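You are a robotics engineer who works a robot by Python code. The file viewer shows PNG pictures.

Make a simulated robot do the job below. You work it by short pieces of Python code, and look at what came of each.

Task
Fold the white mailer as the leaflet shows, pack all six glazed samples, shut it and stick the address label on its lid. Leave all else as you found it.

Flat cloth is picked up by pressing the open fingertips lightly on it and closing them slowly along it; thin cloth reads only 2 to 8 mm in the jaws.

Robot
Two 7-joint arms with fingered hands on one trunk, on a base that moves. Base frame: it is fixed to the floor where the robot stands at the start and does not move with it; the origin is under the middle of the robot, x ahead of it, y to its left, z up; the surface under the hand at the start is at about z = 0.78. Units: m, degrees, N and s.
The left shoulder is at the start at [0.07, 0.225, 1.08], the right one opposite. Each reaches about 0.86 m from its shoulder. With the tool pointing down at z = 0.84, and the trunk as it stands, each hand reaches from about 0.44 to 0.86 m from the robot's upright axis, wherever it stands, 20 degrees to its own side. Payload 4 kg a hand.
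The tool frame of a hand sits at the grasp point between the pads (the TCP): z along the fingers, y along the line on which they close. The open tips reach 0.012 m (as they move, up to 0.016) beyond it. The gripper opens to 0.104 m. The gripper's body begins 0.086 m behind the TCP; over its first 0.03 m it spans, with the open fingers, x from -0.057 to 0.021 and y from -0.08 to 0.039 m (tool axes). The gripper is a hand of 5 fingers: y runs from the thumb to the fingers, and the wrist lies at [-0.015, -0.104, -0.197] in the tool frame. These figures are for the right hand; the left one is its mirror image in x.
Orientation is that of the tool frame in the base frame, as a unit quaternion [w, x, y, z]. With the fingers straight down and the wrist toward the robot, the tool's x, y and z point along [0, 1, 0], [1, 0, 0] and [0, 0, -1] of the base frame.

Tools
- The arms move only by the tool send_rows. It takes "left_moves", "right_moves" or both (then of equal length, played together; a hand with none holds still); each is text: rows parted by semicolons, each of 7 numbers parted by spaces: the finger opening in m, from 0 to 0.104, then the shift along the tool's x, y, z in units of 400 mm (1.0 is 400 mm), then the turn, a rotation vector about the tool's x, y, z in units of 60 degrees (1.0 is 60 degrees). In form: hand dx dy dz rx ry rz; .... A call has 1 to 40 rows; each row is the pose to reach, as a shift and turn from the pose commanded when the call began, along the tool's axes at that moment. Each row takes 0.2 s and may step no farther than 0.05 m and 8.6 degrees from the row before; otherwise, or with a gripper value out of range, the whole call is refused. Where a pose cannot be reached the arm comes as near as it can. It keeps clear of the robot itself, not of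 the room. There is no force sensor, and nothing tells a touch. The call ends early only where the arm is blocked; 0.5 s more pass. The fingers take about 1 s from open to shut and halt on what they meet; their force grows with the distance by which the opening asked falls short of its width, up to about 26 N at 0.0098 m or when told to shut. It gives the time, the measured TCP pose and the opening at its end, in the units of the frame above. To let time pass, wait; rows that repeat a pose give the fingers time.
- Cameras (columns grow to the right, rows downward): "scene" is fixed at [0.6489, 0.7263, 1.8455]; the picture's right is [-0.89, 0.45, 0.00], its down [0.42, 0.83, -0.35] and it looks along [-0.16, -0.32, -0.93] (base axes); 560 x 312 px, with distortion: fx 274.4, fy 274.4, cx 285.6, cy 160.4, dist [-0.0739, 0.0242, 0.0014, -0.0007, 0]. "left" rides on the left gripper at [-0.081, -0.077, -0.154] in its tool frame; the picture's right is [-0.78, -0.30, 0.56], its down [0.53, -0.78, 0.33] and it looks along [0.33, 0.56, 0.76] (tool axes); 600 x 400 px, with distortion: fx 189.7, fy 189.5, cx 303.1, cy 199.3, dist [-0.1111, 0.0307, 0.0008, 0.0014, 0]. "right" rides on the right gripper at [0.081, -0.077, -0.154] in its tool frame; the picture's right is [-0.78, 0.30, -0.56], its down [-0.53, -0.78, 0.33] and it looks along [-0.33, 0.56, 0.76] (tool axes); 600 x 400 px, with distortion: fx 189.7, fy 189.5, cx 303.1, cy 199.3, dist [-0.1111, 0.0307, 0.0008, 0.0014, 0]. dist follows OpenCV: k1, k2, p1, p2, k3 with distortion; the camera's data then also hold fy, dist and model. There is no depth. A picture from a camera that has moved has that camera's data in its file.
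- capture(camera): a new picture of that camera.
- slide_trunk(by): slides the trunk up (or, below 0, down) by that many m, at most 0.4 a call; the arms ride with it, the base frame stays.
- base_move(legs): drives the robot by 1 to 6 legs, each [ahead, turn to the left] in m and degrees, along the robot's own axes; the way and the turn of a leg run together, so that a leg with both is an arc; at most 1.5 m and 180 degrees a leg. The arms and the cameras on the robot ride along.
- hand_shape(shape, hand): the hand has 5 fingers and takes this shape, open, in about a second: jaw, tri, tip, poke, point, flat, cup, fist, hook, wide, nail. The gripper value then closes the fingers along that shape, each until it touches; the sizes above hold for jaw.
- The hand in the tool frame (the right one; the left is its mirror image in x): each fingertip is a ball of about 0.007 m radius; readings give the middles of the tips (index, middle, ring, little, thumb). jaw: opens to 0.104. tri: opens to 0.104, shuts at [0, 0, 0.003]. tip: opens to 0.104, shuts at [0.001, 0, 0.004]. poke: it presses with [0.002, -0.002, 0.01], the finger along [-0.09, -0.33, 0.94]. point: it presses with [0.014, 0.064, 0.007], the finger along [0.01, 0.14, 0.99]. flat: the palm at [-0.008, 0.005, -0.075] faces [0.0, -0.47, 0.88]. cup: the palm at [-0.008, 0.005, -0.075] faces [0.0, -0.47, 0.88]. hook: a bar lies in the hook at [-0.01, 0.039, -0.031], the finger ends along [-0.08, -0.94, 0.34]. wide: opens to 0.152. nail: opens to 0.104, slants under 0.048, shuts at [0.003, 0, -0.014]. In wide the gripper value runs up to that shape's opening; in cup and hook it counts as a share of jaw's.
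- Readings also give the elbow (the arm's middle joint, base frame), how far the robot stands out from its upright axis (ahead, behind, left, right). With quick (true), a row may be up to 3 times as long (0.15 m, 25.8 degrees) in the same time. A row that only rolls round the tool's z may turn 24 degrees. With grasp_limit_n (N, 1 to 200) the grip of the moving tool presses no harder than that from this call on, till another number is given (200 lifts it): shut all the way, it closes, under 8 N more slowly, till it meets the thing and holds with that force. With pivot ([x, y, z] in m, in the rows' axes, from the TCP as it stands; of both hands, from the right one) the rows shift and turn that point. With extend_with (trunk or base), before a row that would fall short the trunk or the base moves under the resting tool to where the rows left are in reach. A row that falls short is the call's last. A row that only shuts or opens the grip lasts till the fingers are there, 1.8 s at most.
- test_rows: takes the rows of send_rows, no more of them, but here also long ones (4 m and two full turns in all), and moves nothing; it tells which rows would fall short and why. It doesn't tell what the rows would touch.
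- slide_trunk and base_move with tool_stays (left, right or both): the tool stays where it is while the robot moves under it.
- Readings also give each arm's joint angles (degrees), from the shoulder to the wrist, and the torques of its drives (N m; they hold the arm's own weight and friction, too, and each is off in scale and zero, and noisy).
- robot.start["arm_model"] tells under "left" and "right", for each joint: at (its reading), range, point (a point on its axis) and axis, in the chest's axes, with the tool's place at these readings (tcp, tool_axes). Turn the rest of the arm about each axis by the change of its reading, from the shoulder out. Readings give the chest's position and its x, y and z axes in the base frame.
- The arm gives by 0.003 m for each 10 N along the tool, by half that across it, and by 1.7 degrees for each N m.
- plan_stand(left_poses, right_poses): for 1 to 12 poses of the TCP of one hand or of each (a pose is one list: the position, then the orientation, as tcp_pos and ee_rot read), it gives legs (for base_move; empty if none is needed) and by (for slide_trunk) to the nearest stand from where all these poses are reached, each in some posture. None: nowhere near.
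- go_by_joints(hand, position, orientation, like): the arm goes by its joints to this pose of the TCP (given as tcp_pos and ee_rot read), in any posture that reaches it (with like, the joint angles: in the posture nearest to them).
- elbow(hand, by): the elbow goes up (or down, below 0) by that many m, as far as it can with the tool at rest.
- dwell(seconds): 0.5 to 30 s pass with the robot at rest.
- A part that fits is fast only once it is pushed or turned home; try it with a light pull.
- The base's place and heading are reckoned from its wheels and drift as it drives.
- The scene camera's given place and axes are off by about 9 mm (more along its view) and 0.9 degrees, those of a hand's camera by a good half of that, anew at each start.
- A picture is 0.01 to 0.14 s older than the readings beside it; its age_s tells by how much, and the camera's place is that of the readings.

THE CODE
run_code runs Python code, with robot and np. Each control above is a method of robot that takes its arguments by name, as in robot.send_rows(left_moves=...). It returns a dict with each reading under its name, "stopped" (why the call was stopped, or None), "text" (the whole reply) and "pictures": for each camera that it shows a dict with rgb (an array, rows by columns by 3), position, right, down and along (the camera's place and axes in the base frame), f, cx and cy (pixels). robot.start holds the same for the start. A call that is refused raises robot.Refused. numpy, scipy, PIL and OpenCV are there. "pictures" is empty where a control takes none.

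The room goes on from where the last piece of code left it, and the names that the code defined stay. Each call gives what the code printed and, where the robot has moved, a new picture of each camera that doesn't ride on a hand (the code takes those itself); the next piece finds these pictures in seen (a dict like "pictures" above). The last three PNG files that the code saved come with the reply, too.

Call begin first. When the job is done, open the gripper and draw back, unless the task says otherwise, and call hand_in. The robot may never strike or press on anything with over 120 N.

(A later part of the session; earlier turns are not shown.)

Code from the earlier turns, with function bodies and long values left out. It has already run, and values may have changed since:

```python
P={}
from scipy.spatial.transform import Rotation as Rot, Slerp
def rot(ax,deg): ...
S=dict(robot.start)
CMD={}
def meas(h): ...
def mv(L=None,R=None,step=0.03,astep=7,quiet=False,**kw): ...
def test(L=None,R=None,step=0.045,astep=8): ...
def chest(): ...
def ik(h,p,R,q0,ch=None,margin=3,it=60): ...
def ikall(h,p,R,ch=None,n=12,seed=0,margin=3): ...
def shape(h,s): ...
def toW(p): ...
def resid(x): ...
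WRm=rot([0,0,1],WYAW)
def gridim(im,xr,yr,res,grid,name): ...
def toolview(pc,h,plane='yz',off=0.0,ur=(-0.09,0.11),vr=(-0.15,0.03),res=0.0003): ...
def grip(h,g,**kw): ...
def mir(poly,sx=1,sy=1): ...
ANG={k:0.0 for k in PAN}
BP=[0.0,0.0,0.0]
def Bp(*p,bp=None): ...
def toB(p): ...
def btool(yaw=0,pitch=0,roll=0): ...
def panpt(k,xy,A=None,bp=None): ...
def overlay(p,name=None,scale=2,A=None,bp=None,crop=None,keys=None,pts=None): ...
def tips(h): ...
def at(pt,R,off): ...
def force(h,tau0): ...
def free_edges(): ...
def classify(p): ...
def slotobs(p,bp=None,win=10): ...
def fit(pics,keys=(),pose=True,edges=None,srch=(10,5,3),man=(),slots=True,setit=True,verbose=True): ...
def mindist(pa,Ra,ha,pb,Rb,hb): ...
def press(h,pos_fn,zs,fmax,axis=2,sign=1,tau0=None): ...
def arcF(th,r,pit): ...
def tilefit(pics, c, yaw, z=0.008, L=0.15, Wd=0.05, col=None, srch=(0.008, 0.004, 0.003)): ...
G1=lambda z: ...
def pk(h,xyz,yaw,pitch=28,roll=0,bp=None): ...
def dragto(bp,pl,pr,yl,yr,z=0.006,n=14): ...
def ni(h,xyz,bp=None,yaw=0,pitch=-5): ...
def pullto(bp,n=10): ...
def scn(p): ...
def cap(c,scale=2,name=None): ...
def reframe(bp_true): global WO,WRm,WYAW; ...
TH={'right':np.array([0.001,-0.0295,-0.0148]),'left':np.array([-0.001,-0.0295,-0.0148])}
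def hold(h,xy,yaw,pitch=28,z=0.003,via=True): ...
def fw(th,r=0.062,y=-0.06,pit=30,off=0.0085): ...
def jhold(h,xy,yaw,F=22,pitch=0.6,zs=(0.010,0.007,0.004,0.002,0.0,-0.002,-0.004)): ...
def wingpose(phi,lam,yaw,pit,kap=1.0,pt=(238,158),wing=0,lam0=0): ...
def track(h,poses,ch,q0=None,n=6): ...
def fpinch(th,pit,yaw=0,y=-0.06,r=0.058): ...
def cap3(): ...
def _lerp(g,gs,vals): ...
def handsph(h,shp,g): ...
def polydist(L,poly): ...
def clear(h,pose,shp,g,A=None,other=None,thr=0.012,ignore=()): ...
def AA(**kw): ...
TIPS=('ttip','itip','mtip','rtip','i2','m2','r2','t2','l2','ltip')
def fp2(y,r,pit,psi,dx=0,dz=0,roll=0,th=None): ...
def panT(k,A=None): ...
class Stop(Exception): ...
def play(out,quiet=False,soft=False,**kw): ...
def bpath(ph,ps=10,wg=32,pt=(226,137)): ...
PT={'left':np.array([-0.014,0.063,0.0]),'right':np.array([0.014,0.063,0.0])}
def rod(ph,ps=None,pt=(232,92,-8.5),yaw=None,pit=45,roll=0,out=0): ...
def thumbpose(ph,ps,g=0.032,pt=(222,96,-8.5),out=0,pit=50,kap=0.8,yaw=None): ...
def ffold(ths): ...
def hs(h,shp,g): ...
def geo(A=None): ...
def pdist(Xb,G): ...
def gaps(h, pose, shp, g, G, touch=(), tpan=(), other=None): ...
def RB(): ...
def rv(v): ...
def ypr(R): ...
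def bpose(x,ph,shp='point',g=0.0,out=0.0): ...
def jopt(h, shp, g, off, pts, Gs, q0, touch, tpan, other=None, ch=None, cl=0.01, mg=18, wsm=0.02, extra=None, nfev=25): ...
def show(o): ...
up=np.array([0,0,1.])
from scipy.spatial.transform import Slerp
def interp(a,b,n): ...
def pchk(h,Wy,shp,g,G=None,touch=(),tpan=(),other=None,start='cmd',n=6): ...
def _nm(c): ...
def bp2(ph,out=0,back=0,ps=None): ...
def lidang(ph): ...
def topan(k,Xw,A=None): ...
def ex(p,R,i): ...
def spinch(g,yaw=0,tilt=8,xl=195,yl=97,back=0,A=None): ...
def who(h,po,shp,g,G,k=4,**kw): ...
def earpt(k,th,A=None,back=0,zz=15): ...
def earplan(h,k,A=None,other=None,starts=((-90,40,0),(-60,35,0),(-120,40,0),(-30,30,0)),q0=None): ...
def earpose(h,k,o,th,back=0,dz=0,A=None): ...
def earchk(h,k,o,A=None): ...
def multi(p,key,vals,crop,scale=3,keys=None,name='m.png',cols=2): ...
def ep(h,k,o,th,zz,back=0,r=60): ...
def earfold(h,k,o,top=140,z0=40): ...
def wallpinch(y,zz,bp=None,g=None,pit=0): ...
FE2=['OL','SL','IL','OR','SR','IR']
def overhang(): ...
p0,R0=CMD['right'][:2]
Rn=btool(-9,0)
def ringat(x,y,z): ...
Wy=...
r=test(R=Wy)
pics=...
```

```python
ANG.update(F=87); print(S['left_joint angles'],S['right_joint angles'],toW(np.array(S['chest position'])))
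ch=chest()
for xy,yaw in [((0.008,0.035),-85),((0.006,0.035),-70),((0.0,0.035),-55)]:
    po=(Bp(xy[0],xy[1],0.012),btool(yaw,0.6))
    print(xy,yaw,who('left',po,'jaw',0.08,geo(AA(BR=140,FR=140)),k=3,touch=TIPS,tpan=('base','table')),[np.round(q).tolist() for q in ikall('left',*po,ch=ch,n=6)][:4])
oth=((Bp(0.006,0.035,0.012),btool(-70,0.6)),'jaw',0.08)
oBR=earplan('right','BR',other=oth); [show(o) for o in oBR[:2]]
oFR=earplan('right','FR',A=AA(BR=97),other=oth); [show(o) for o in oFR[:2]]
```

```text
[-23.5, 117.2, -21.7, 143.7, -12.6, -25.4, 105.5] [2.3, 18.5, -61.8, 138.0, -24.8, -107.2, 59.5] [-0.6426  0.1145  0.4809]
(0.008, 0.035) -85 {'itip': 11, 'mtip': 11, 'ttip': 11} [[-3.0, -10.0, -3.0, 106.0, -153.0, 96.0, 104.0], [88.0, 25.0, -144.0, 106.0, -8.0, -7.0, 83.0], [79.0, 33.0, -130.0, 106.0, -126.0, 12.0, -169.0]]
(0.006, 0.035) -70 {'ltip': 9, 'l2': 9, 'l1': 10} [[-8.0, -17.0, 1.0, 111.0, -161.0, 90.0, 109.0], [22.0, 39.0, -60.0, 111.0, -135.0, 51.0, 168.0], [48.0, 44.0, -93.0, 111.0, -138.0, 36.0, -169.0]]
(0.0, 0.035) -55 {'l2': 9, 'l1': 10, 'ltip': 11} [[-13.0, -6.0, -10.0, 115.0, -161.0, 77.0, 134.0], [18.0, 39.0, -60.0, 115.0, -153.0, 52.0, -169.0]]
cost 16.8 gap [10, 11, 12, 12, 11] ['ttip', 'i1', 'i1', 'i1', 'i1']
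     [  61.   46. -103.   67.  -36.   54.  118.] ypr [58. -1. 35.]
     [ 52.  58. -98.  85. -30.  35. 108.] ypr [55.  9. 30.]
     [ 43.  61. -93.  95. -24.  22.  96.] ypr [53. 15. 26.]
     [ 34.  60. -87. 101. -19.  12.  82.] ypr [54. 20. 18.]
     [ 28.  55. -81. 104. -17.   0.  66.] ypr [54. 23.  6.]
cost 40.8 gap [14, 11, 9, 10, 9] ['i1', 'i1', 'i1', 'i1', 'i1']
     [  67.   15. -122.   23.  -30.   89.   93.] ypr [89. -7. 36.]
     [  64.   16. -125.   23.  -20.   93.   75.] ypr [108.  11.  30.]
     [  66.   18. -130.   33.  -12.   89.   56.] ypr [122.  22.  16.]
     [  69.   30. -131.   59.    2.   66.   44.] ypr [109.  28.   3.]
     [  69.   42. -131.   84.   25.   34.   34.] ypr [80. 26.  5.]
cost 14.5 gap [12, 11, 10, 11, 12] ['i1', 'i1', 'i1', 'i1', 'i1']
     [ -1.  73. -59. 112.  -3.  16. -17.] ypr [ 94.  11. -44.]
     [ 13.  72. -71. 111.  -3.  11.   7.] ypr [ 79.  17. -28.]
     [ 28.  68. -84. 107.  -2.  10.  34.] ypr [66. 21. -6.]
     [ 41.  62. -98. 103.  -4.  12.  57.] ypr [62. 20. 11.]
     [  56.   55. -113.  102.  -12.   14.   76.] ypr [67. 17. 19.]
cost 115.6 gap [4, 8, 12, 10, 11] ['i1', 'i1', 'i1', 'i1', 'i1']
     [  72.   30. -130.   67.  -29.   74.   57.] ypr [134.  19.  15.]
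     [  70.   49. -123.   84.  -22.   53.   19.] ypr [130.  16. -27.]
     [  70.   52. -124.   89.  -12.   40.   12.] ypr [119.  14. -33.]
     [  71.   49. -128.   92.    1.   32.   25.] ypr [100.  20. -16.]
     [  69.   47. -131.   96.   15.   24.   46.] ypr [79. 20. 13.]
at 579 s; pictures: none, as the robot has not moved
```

```python
print(toB(CMD['left'][0]),ypr(CMD['left'][1]),toB(CMD['right'][0]),ypr(CMD['right'][1]))
WR_=[(Bp(-0.03,-0.12,0.115),btool(10,0)),(Bp(0.0,-0.27,0.12),btool(45,0,15))]
pchk('right',WR_,'jaw',0.035); r=test(R=WR_)
WL_=[(Bp(-0.01,0.2,0.16),btool(-60,0),0.08),(Bp(0.0,0.035,0.125),btool(-80,0.6)),(Bp(0.006,0.035,0.04),btool(-80,0.6))]
pchk('left',WL_,'jaw',0.08); r=test(L=WL_)
```

```text
[-0.0145  0.2515  0.1874] [-29.8968   6.2378  -0.139 ] [-0.0816 -0.0696  0.115 ] [-8.155 -0.     0.   ]
gaps ['ttip 27', 'ttip 44']
8 rows: every row is in reach
right fingertips at the last pose, as now bent (base frame): [[0.154, 0.39, 0.896], [0.167, 0.382, 0.892], [0.182, 0.373, 0.89], [0.198, 0.366, 0.899], [0.132, 0.343, 0.896]]
gaps ['l2 32', 'ltip 32', 'ltip 18']
10 rows: every row is in reach
left fingertips at the last pose, as now bent (base frame): [[0.089, 0.611, 0.816], [0.105, 0.618, 0.817], [0.12, 0.624, 0.82], [0.134, 0.631, 0.837], [0.051, 0.709, 0.816]]
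at 579 s; pictures: scene
```

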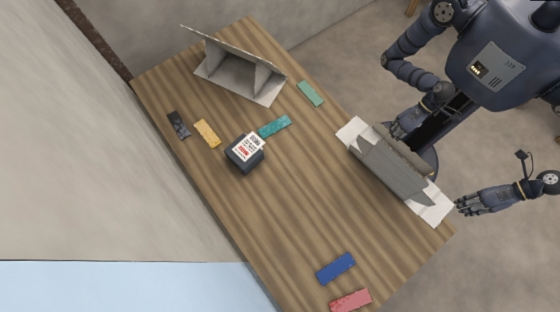

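```python
mv(R=WR_); mv(L=WL_)
z,tauL=jhold('left',(0.006,0.035),-80,F=24)
shape('right','point'); CMD['right'][2]=0.0
o=oBR[0]; earchk('right','BR',o)
p0,R0=ep('right','BR',o,0,40,back=13,r=56); ey=RB()@[0,1,0]; ex_=RB()@[1,0,0]
Wy=[(p0-ey*0.07+up*0.05,R0),(p0-ey*0.04+up*0.005,R0),(p0,R0)]
pchk('right',Wy,'point',0.0); r=test(R=Wy+[ep('right','BR',o,t,30) for t in range(0,141,10)])
if 'every row' in r['text']:
    mv(R=Wy,step=0.025); print(tips('right').round(0).tolist(),toW(np.array(S['right_elbow'])))
    pics=cap3(); fit(pics,(),srch=(5,3),edges=FE2); overlay(P['right'],'o_right.png',2); overlay(P['left'],'o_left.png',2)
```

```text
right p [0.1451 0.3663 0.9003] err mm [1.4 1.2 0.3] deg 0.2 gap 0.0359 q [13.0, 72.7, -36.5, 117.1, 89.5, -45.6, -17.6] elb [-0.06, 0.0249, 1.1571]
left p [0.0729 0.6608 0.8187] err mm [-0.3 -1.  -1.3] deg 0.4 gap 0.0779 q [19.6, 35.3, -50.5, 111.8, 54.1, -61.6, -27.7] elb [-0.1974, 0.9599, 0.9999]
  left 0.01 err [-1.2 -1.2  4.2] F [ 1.3 -1.5  5.1] [-0.0055, 0.0468, 0.0041] [-0.0003, -0.0483, 0.003]
  left 0.007 err [-0.2 -4.   7.4] F [-0.7  0.6 13. ] [-0.0055, 0.0468, 0.0041] [-0.0003, -0.0489, 0.0032]
  left 0.004 err [-0.2 -3.6 10.1] F [-1.9  2.4 19.4] [-0.0055, 0.0468, 0.0041] [-0.0003, -0.0489, 0.0032]
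  left 0.002 err [-0.  -3.2 12.1] F [-2.9  3.2 22.5] [-0.0055, 0.0468, 0.0041] [-0.0003, -0.0489, 0.0032]
  left 0.0 err [ 0.  -3.5 14.6] F [-2.7  3.6 26.4] [-0.0055, 0.0468, 0.0041] [-0.0003, -0.0489, 0.0032]
right point 0.0 [[0.0141, 0.0656, -0.0007], [-0.0101, -0.008, -0.0527], [-0.0255, -0.0101, -0.0575], [-0.0377, -0.0104, -0.0618], [0.0262, 0.0389, -0.0249]]
['ttip 8', 'i1 9', 'i1 9', 'i1 10', 'i1 10', 'i1 11', 'i1 11', 'i1 11', 'i1 11', 'i1 11', 'i1 11', 'i1 11', 'i1 11', 'i1 10', 'i1 10']
gaps ['itip 53', 'itip 20', 'itip 8']
21 rows: every row is in reach
right fingertips at the last pose, as now bent (base frame): [[0.129, 0.561, 0.812], [0.121, 0.471, 0.828], [0.134, 0.461, 0.832], [0.145, 0.455, 0.834], [0.106, 0.533, 0.823]]
right p [0.2074 0.4171 0.814 ] err mm [ 0.6 -2.1 -0.8] deg 0.4 gap 0.0 q [33.3, 40.3, -45.0, 68.7, 101.9, -75.5, -44.8] elb [0.0242, 0.1575, 1.0516]
[[98.0, -175.0, 40.0], [106.0, -262.0, 76.0], [118.0, -273.0, 72.0], [128.0, -278.0, 68.0], [93.0, -210.0, 66.0]] [-0.4278 -0.3148  0.2716]
fit pose [-271.3  129.3    1.2] {} edges 72 slots 1 med px 0.26
at 594 s; pictures: scene, o_right.png, o_left.png
```

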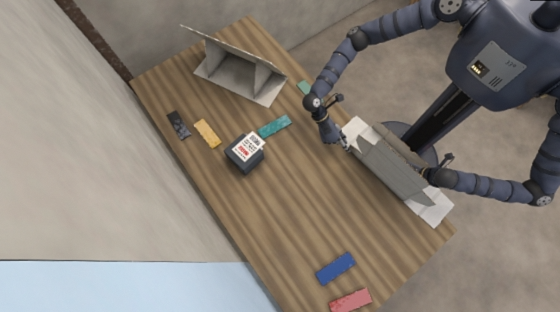

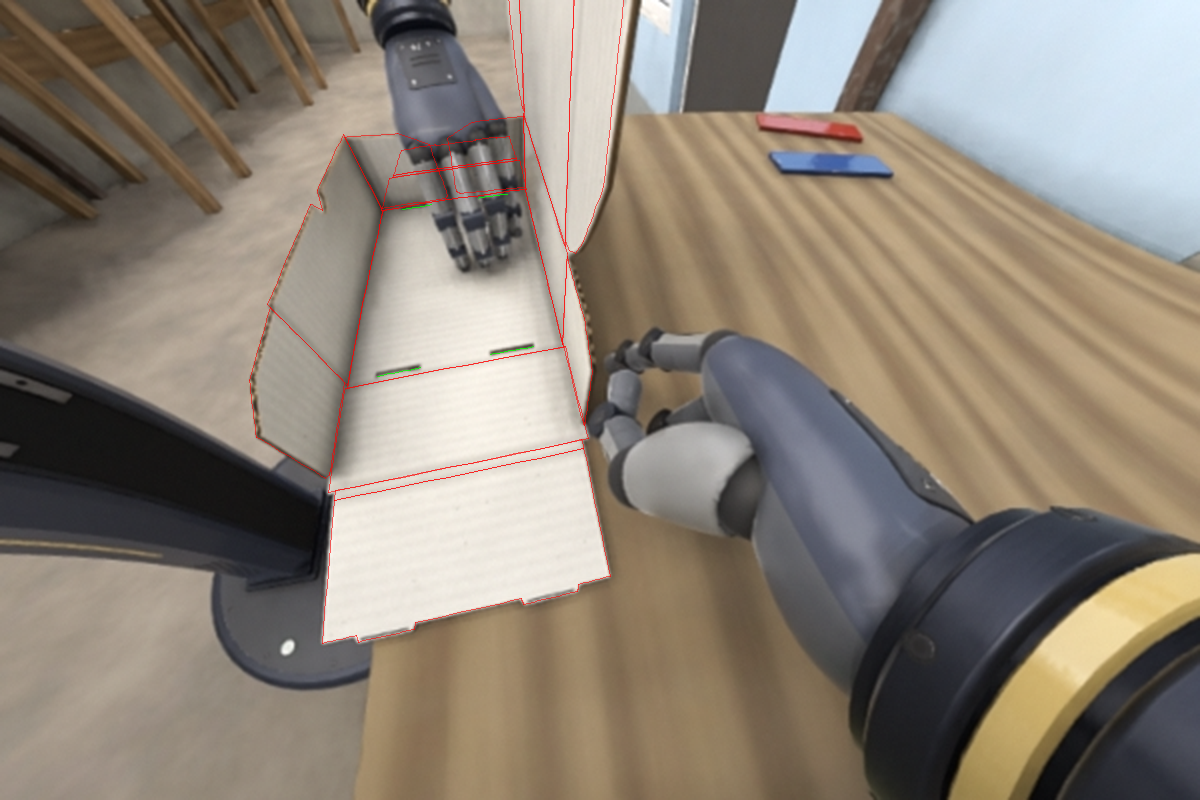

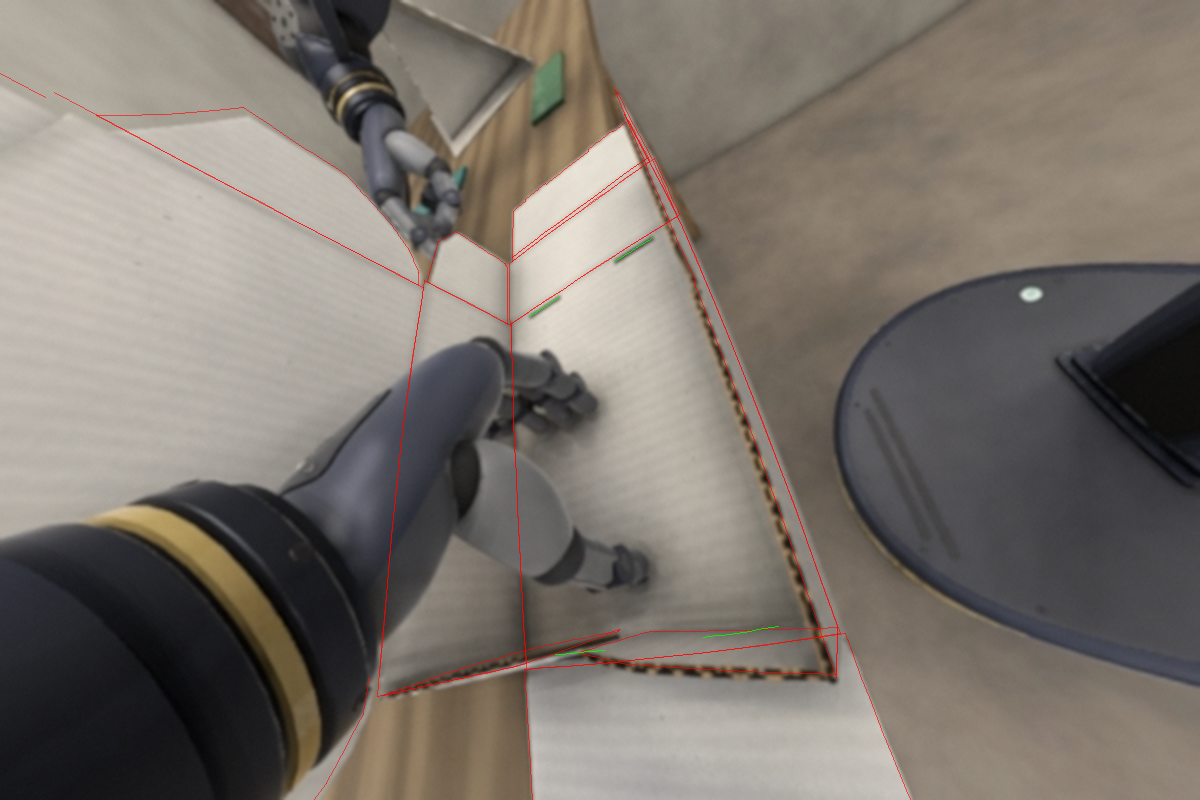

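```python
earfold('right','BR',o,140)
ANG['BR']=96; pics=cap3()
multi(P['left'],'B',(80,83.5),(150,60,400,360),3,keys=['BR','B','BL','WR','lid','F'],name='m1.png')
multi(P['left'],'BR',(88,94,100,106),(180,100,360,220),4,keys=['BR']); overlay(P['right'],'o_right.png',2)
```

```text
F [-0.9 -2.8  2.4] [32.0, -80.0, 25.0]
at 602 s; pictures: scene, m1.png, m.png, o_right.png
```

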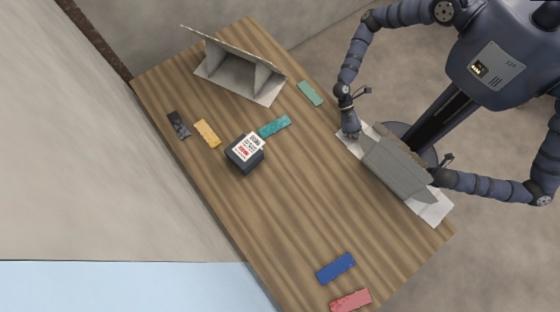

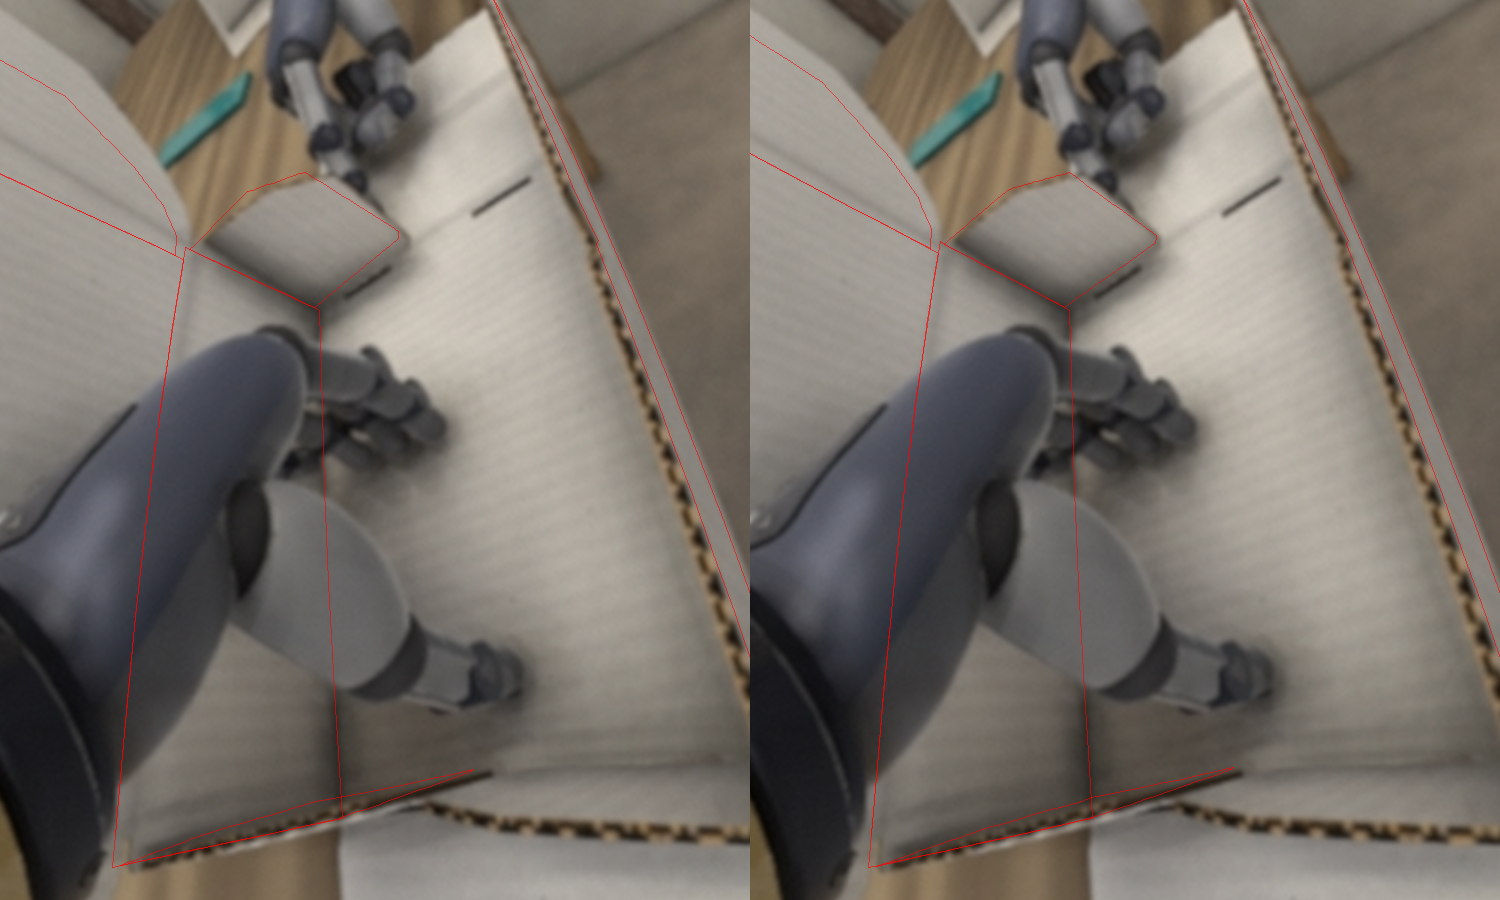

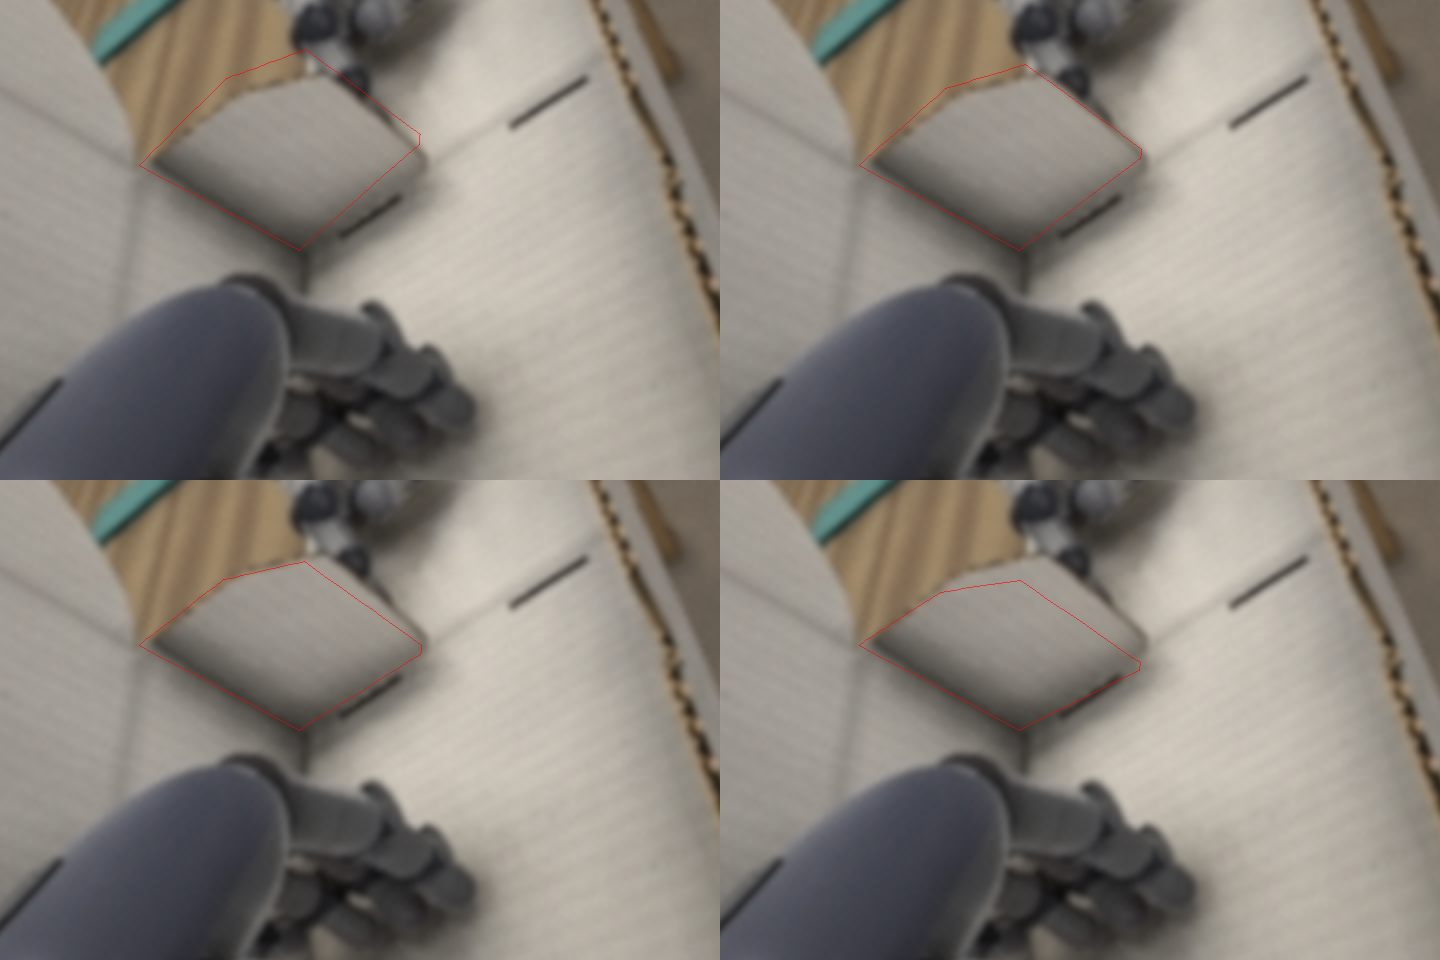

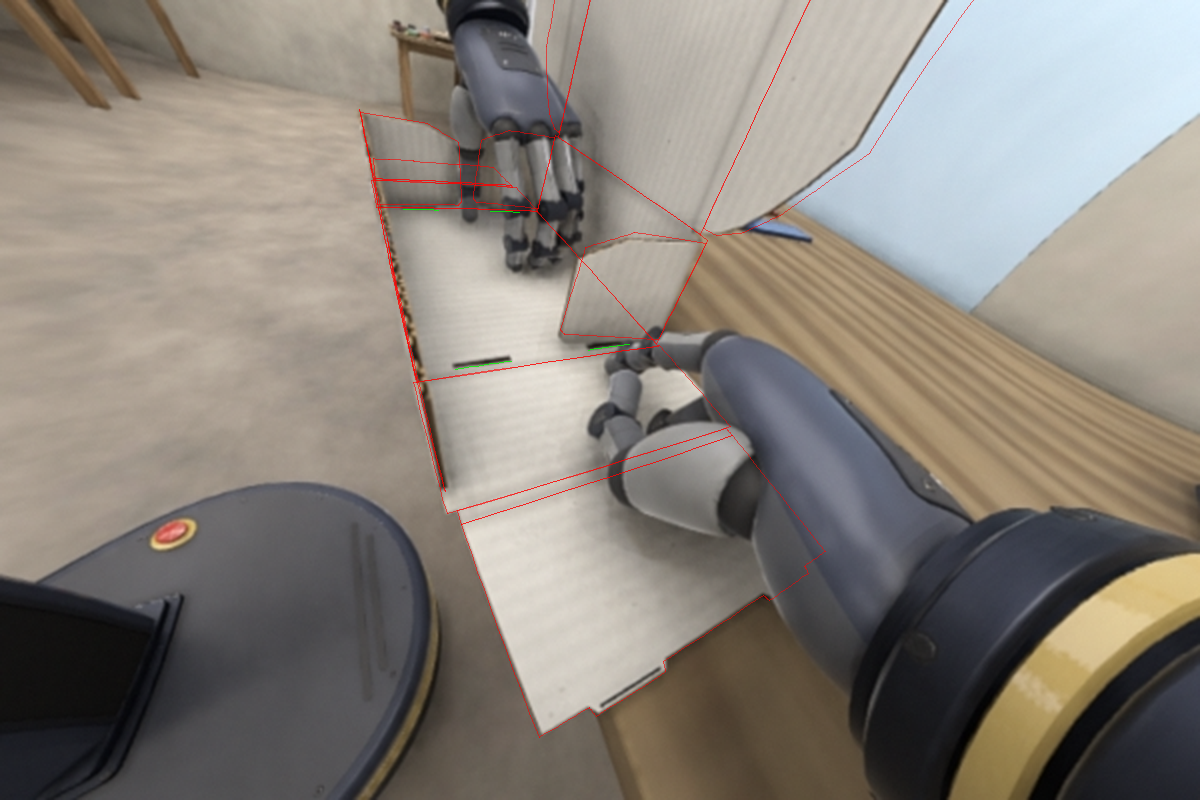

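```python
ANG.update(BR=96,B=86,lid=1)
o=oFR[0]; earchk('right','FR',o)
p0,R0=ep('right','FR',o,0,40,back=11,r=56); Rm=btool(75,12,-10)
Wy=[(CMD['right'][0]-ey*0.03+up*0.06,CMD['right'][1]),(at(Bp(-0.03,-0.2,0.115),Rm,PT['right']),Rm),(p0+up*0.07-ey*0.02,R0),(p0,R0)]
pchk('right',Wy,'point',0.0,other=(meas('left'),'jaw',0.08)); r=test(R=Wy+[ep('right','FR',o,t,30) for t in range(0,141,10)])
if 'every row' in r['text']:
    mv(R=Wy,step=0.025); print(tips('right').round(0).tolist())
    p=cap('right',0); overlay(p,'o1.png',1.5)
    earfold('right','FR',o,140)
    ANG['FR']=96; pics=cap3()
    multi(P['left'],'FR',(88,94,100,106),(230,70,410,190),4,keys=['FR','F']); overlay(P['right'],'o_right.png',2)
```

```text
['i1 11', 'i1 11', 'i1 11', 'i1 10', 'i1 9', 'i1 9', 'i1 8', 'i1 9', 'i1 9', 'i1 9', 'i1 10', 'i1 10', 'i1 10', 'i1 10', 'i1 10']
gaps ['itip 16', 'itip 60', 'itip 42', 'itip 8']
30 rows: every row is in reach
right fingertips at the last pose, as now bent (base frame): [[0.066, 0.543, 0.81], [0.087, 0.456, 0.835], [0.102, 0.45, 0.835], [0.114, 0.446, 0.833], [0.063, 0.505, 0.827]]
right p [0.0625 0.3818 0.8215] err mm [ 0.4  0.9 -1. ] deg 0.2 gap 0.0959 q [-36.7, 57.7, -11.1, 117.6, 114.7, -28.1, -144.0] elb [-0.1984, 0.0314, 1.1053]
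[[-95.0, -174.0, 41.0], [-102.0, -253.0, 88.0], [-95.0, -256.0, 102.0], [-89.0, -256.0, 112.0], [-109.0, -211.0, 54.0]]
F [-1.8  0.7 -2.5] [-28.0, -77.0, 24.0]
at 613 s; pictures: scene, o1.png, m.png, o_right.png
```

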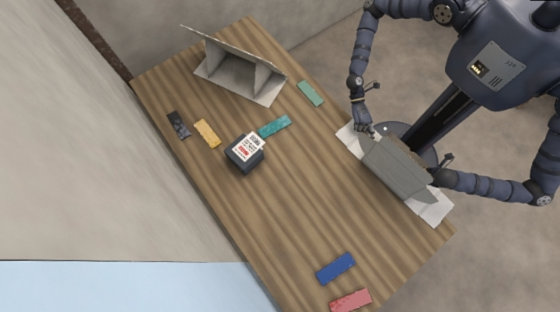

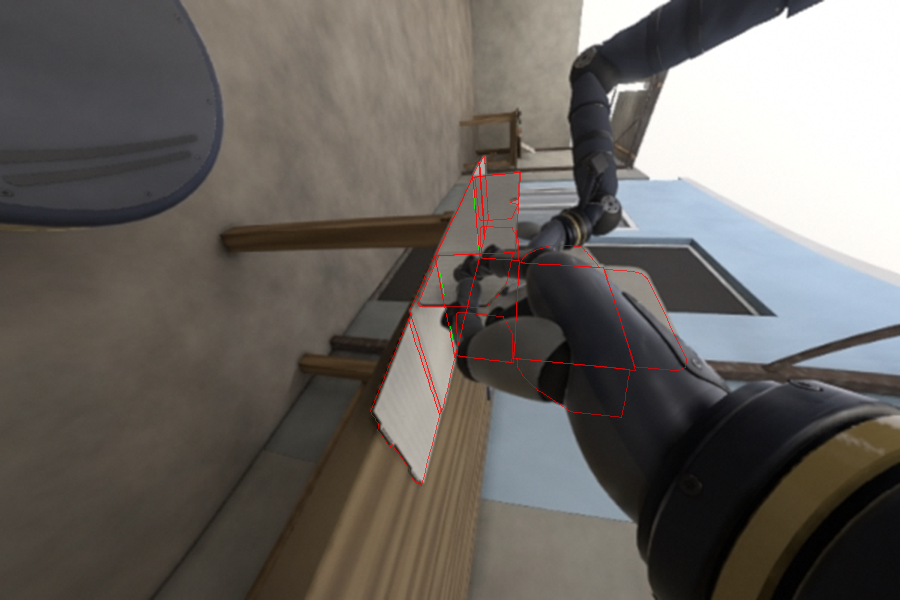

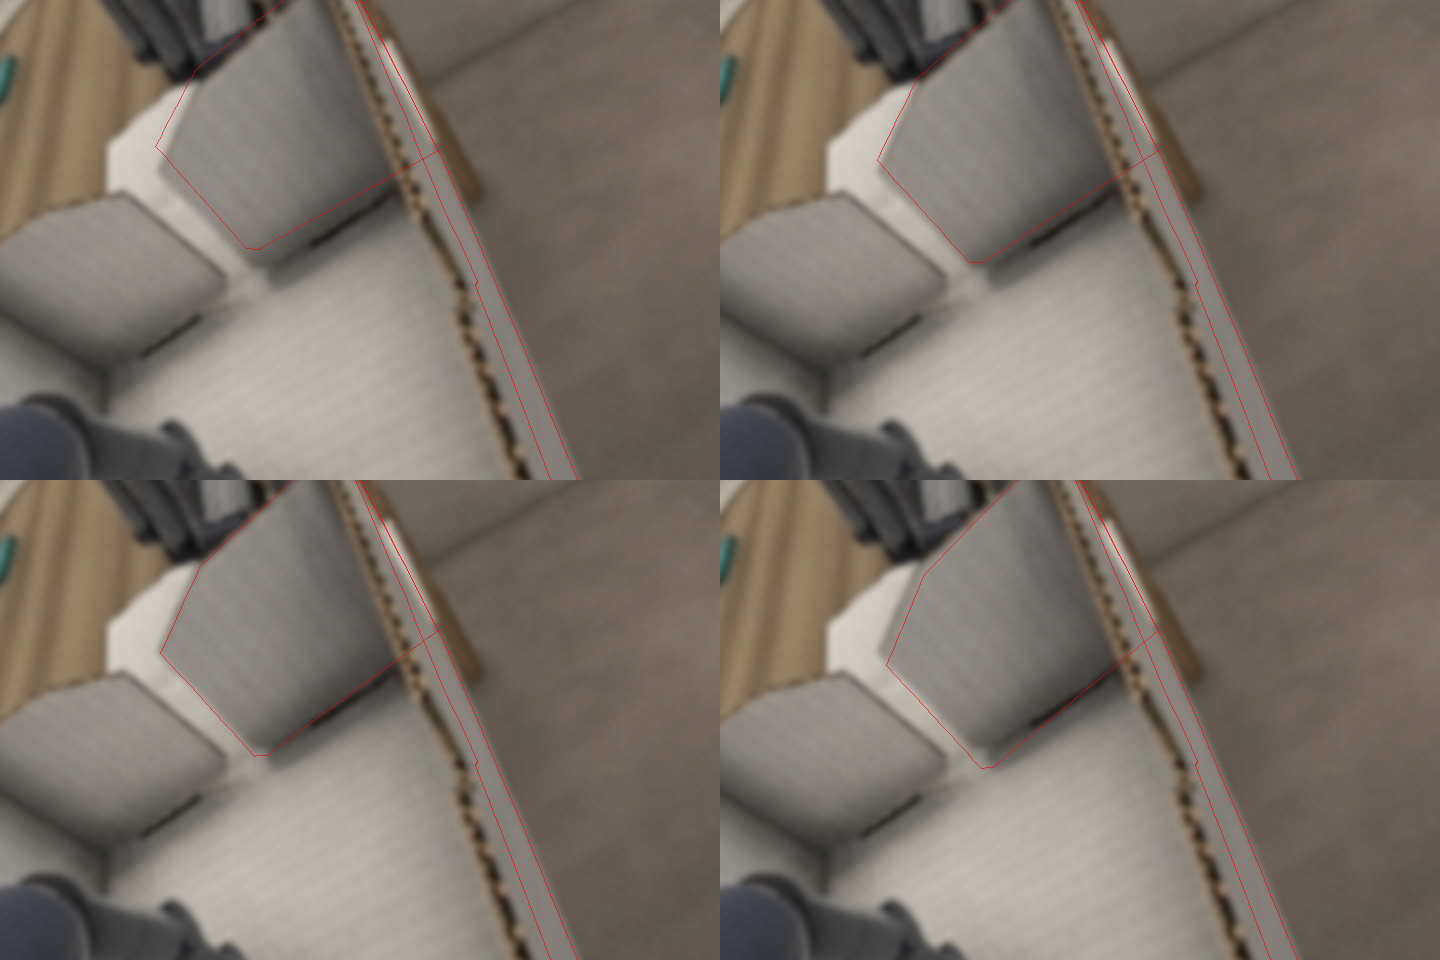

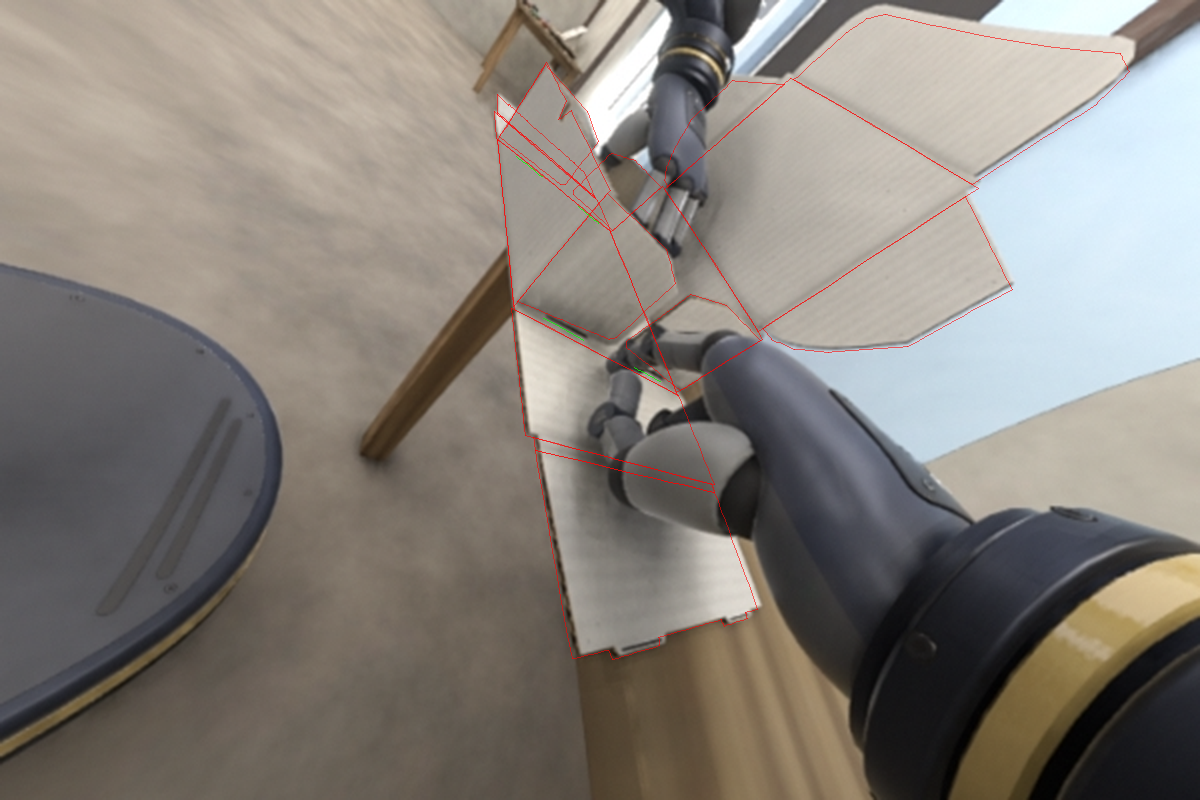

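```python
ANG.update(FR=97,F=88,B=86.5,lid=2)
ALS=[0,20,45,70,90]
def flappt(s,al,back=0,xx=None,yy_=245):
    sy=1 if s=='L' else -1; A=AA(**{'O'+s:al}); xx=np.interp(al,[0,25],[-61,-52]) if xx is None else xx
    return panpt('I'+s,[(xx,sy*yy_,-8.3-back)],A)[0],A
def flapplan(h,s,other):
    pa=[flappt(s,a) for a in ALS]; pts=[x[0] for x in pa]; Gs=[geo(x[1]) for x in pa]; outs=[]; sg=1 if h=='left' else -1
    for y,p_,r_ in [(0,80,0),(-30,70,0),(-60,70,0),(-20,60,-40),(0,60,40),(-45,90,-45)]:
        R=btool(sg*y,p_,sg*r_); Q0=[]; q=np.array([0,20,0,100,0,40,0.])
        for pt in pts: q,e=ik(h,at(pt,R,PT[h]),R,q,None,10); Q0.append(q)
        outs.append(jopt(h,'point',0.0,PT[h],pts,Gs,Q0,('itip','i2'),('I'+s,),other=other,cl=0.011,wsm=0.04,nfev=20))
    return sorted(outs,key=lambda o:o['cost'])
oth=(meas('left'),'jaw',0.08)
oOR=flapplan('right','R',oth); [show(o) for o in oOR[:5]]; print(S['right_joint angles'])
```

```text
cost 0.7 gap [11, 11, 11, 12, 11] ['i1', 'i1', 'ttip', 'ttip', 'm1']
     [-31.   7. -26.  74.  41.  67.  92.] ypr [ 157. -137.   55.]
     [-33.  10. -25.  80.  36.  65.  83.] ypr [ 148. -151.   64.]
     [-36.  13. -25.  87.  30.  62.  75.] ypr [ 128. -177.   71.]
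     [-37.  14. -27.  93.  24.  58.  66.] ypr [100. 149.  74.]
     [-38.  16. -28.  97.  19.  52.  58.] ypr [ 67. 109.  72.]
cost 1.0 gap [11, 12, 11, 11, 11] ['i1', 'i1', 't2', 't2', 'm1']
     [-18.   1. -22.  46.  30.  88.  82.] ypr [105. 172.  67.]
     [-21.   7. -22.  56.  24.  85.  75.] ypr [ 87. 147.  65.]
     [-24.  12. -23.  67.  18.  82.  69.] ypr [ 77. 129.  59.]
     [-26.  15. -25.  76.  12.  75.  62.] ypr [ 70. 114.  54.]
     [-28.  18. -26.  83.   6.  66.  56.] ypr [61. 97. 50.]
cost 1.6 gap [11, 10, 12, 11, 11] ['i1', 'i1', 'itip', 't2', 't2']
     [-12.  -5. -12.  33.  24.  97.  76.] ypr [ 77. 150.  66.]
     [-15.   1. -13.  43.  15.  95.  64.] ypr [ 53. 119.  55.]
     [-18.   7. -14.  55.   6.  92.  50.] ypr [ 45. 105.  38.]
     [-19.  12. -15.  65.  -3.  88.  37.] ypr [43. 96. 20.]
     [-20.  17. -16.  73. -13.  81.  24.] ypr [42. 89.  0.]
cost 5.7 gap [9, 7, 10, 12, 12] ['i1', 'i1', 'i1', 'itip', 'itip']
     [-10.  30. -30.  44.   0.  98. -73.] ypr [-57. 154. -64.]
     [ -7.  36. -34.  50.   1.  97. -48.] ypr [ -8. 117. -59.]
     [ -5.  39. -39.  59.   3.  94. -22.] ypr [ 26.  96. -42.]
     [ -3.  40. -44.  68.   4.  87.   3.] ypr [ 49.  86. -21.]
     [ -1.  41. -50.  75.   5.  77.  26.] ypr [65. 80.  3.]
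cost 6.2 gap [11, 10, 12, 12, 13] ['i1', 'i1', 'i1', 'itip', 'itip']
     [-11.  -3. -18.  32.  30.  97.  68.] ypr [ 60. 134.  67.]
     [-17.   7. -20.  47.  20.  91.  56.] ypr [ 44. 107.  53.]
     [-22.  16. -21.  63.  11.  84.  43.] ypr [41. 93. 35.]
     [-24.  23. -21.  77.   2.  75.  31.] ypr [41. 85. 18.]
     [-26.  28. -21.  88.  -6.  64.  20.] ypr [42. 77.  0.]
[-7.5, 56.3, -36.5, 105.5, 108.3, -25.1, -87.7]
at 613 s; pictures: none, as the robot has not moved
```

```python
def flappt(s,al,back=0,xx=None,yy_=258):
    sy=1 if s=='L' else -1; A=AA(**{'O'+s:al}); xx=np.interp(al,[0,25],[-60,-52]) if xx is None else xx
    return panpt('I'+s,[(xx,sy*yy_,-8.3-back)],A)[0],A
def flapplan(h,s,other,q0):
    pa=[flappt(s,a) for a in ALS]; pts=[x[0] for x in pa]; Gs=[geo(x[1]) for x in pa]; outs=[]; sg=1 if h=='left' else -1
    for y,p_,r_ in [(-50,40,0),(-30,45,0),(-70,45,0)]:
        R=btool(sg*y,p_,sg*r_); Q0=[]; q=np.array(q0)
        for pt in pts: q,e=ik(h,at(pt,R,TH[h]),R,q,None,10); Q0.append(q)
        outs.append(jopt(h,'nail',0.044,TH[h],pts,Gs,Q0,('ttip','t2'),('I'+s,),other=other,cl=0.011,wsm=0.02,nfev=20))
    return sorted(outs,key=lambda o:o['cost'])
oOR=flapplan('right','R',oth,S['right_joint angles']); [show(o) for o in oOR[:5]]
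```

```text
cost 1.6 gap [12, 9, 10, 10, 11] ['t1', 't1', 'm2', 'm2', 't1']
     [ -34.    0.   14.   90.  144.  -54. -154.] ypr [ 15.  62. -11.]
     [ -38.    8.   10.  102.  143.  -47. -148.] ypr [ 22.  61. -14.]
     [ -42.   17.    5.  115.  142.  -36. -139.] ypr [ 29.  59. -11.]
     [ -41.   21.   -2.  122.  146.  -25. -121.] ypr [31. 59. 11.]
     [ -35.   30.  -13.  124.  146.  -15. -107.] ypr [36. 55. 24.]
cost 2.3 gap [10, 11, 12, 10, 9] ['t1', 't1', 'ttip', 'm2', 'm2']
     [  -6.   32.  -15.   58.  146.  -97. -143.] ypr [ 71.  71. -13.]
     [ -10.   43.  -15.   83.  136.  -82. -137.] ypr [ 86.  54. -22.]
     [ -14.   51.  -15.  105.  128.  -67. -132.] ypr [ 94.  41. -30.]
     [ -19.   51.  -15.  118.  125.  -50. -126.] ypr [ 85.  42. -32.]
     [ -26.   41.  -16.  123.  129.  -30. -118.] ypr [ 60.  53. -13.]
cost 3.2 gap [11, 10, 12, 10, 8] ['t1', 't1', 'ttip', 'm2', 'm2']
     [ -28.   14.    9.   81.  146.  -66. -135.] ypr [34. 65.  2.]
     [ -24.   33.   -1.   90.  139.  -68. -133.] ypr [ 61.  58. -14.]
     [ -21.   48.   -9.  106.  131.  -60. -129.] ypr [ 81.  45. -25.]
     [ -17.   54.  -18.  120.  125.  -45. -125.] ypr [ 85.  40. -31.]
     [ -17.   51.  -26.  124.  127.  -27. -116.] ypr [ 69.  47. -19.]
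at 613 s; pictures: none, as the robot has not moved
```

```python
o=oOR[0]
def fpose(h,s,o,al,back=0,xx=None):
    R=Slerp(ALS,Rot.from_matrix(o['R']))(np.clip(al,0,90)).as_matrix(); q,A=flappt(s,al,back,xx)
    return (at(q,R,TH[h]),R)
print([who('right',fpose('right','R',o,a),'nail',0.044,geo(AA(OR=a)),k=2,touch=('ttip','t2'),tpan=('IR',)) for a in range(0,91,10)])
Rm=btool(50,30,0)
Wy=[(CMD['right'][0]-ey*0.04+up*0.04,CMD['right'][1]),(Bp(-0.08,-0.29,0.09),Rm)]
pchk('right',Wy,'point',0.0); mv(R=Wy,quiet=True)
shape('right','nail')
p0,R0=fpose('right','R',o,0,back=5,xx=-105)
Wy=[(p0+up*0.04-ex_*0.01,R0,0.044),(p0,R0),fpose('right','R',o,0,back=5)]
pchk('right',Wy,'nail',0.044); r=test(R=Wy+[fpose('right','R',o,a) for a in range(0,91,10)])
if 'every row' in r['text']:
    mv(R=Wy[:2],step=0.02); print(tips('right').round(0).tolist(),S['right_fingertips'])
    pics=cap3(); overlay(P['right'],'o_right.png',2)
```

```text
[{'t1': 12, 'ttip': 12}, {'t1': 11, 'ttip': 12}, {'t1': 9, 'ttip': 12}, {'t1': 9, 'ttip': 12}, {'t1': 10, 'm2': 12}, {'m2': 8, 't1': 12}, {'m2': 7, 't1': 12}, {'m2': 10, 't1': 11}, {'t1': 11, 'ttip': 13}, {'t1': 11, 'ttip': 13}]
gaps ['itip 13', 'itip 57']
right nail 0.0984 [[0.0014, 0.0579, 0.0022], [-0.0094, -0.0049, -0.0478], [-0.0254, -0.0077, -0.0567], [-0.0362, -0.0093, -0.0625], [0.0011, -0.0524, 0.0042]]
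gaps ['ttip 43', 'ttip 27', 'ttip 5']
20 rows: every row is in reach
right fingertips at the last pose, as now bent (base frame): [[0.12, 0.522, 0.975], [0.07, 0.463, 0.95], [0.077, 0.446, 0.945], [0.082, 0.434, 0.943], [0.05, 0.499, 0.891]]
right p [0.061  0.3642 0.7832] err mm [ 1.7 -1.  -4.3] deg 0.2 gap 0.0443 q [-38.6, -1.9, 17.1, 89.6, 143.8, -60.2, -154.8] elb [-0.3571, 0.2845, 0.989]
[[-80.0, -242.0, 34.0], [-119.0, -266.0, 23.0], [-123.0, -282.0, 27.0], [-127.0, -296.0, 31.0], [-104.0, -259.0, -16.0]] [[0.0017, 0.0287, -0.0142], [-0.009, -0.0037, -0.0467], [-0.0242, -0.0068, -0.0547], [-0.0372, -0.0083, -0.062], [0.0016, -0.0292, -0.0154]]
at 618 s; pictures: scene, o_right.png
```

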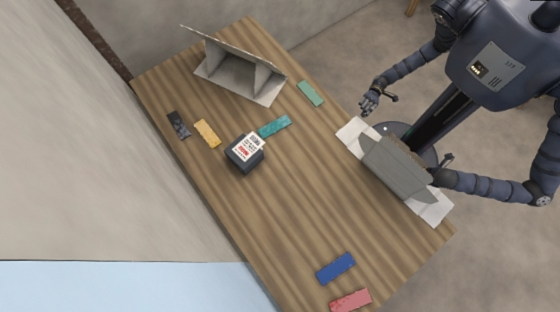

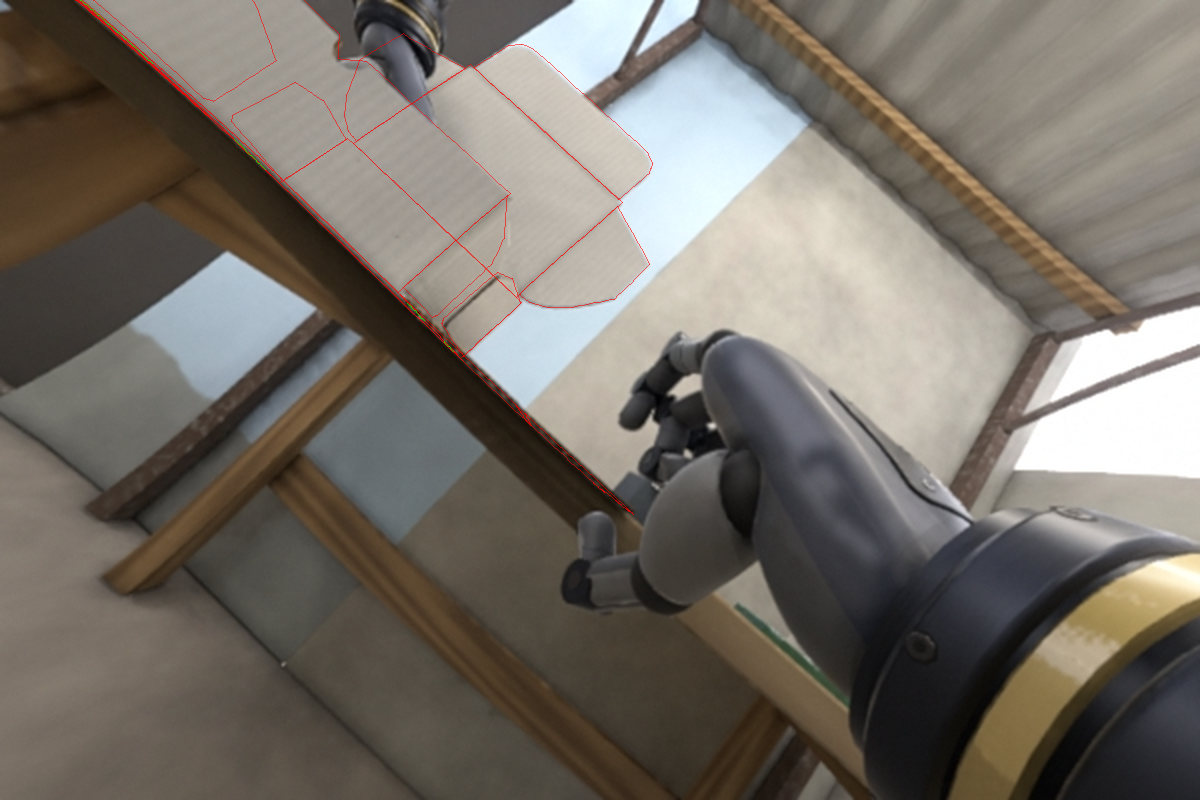

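```python
mv(R=Wy[2:],step=0.01); tauR=np.array(S['right_joint torques'])
mv(R=[fpose('right','R',o,a) for a in np.linspace(0,50,13)],step=0.012)
print(force('right',tauR).round(1),tips('right').round(0).tolist())
ANG['OR']=50; pics=cap3(); overlay(P['right'],'o_right.png',2); overlay(P['left'],'o_left.png',2)
```

```text
right p [0.1054 0.3788 0.7851] err mm [ 2.5  2.4 -2.4] deg 0.2 gap 0.0443 q [-33.0, -1.0, 15.4, 88.6, 142.3, -55.3, -153.2] elb [-0.3285, 0.2918, 0.9713]
right p [0.1005 0.4253 0.8977] err mm [ 2.9  0.8 -1.8] deg 0.3 gap 0.0443 q [-41.1, 14.4, 5.9, 116.6, 135.1, -36.0, -129.0] elb [-0.341, 0.1955, 1.0078]
[ 1.5  1.8 -1.5] [[-25.0, -194.0, 149.0], [-58.0, -226.0, 140.0], [-58.0, -244.0, 143.0], [-58.0, -258.0, 147.0], [-49.0, -215.0, 101.0]]
at 622 s; pictures: scene, o_right.png, o_left.png
```

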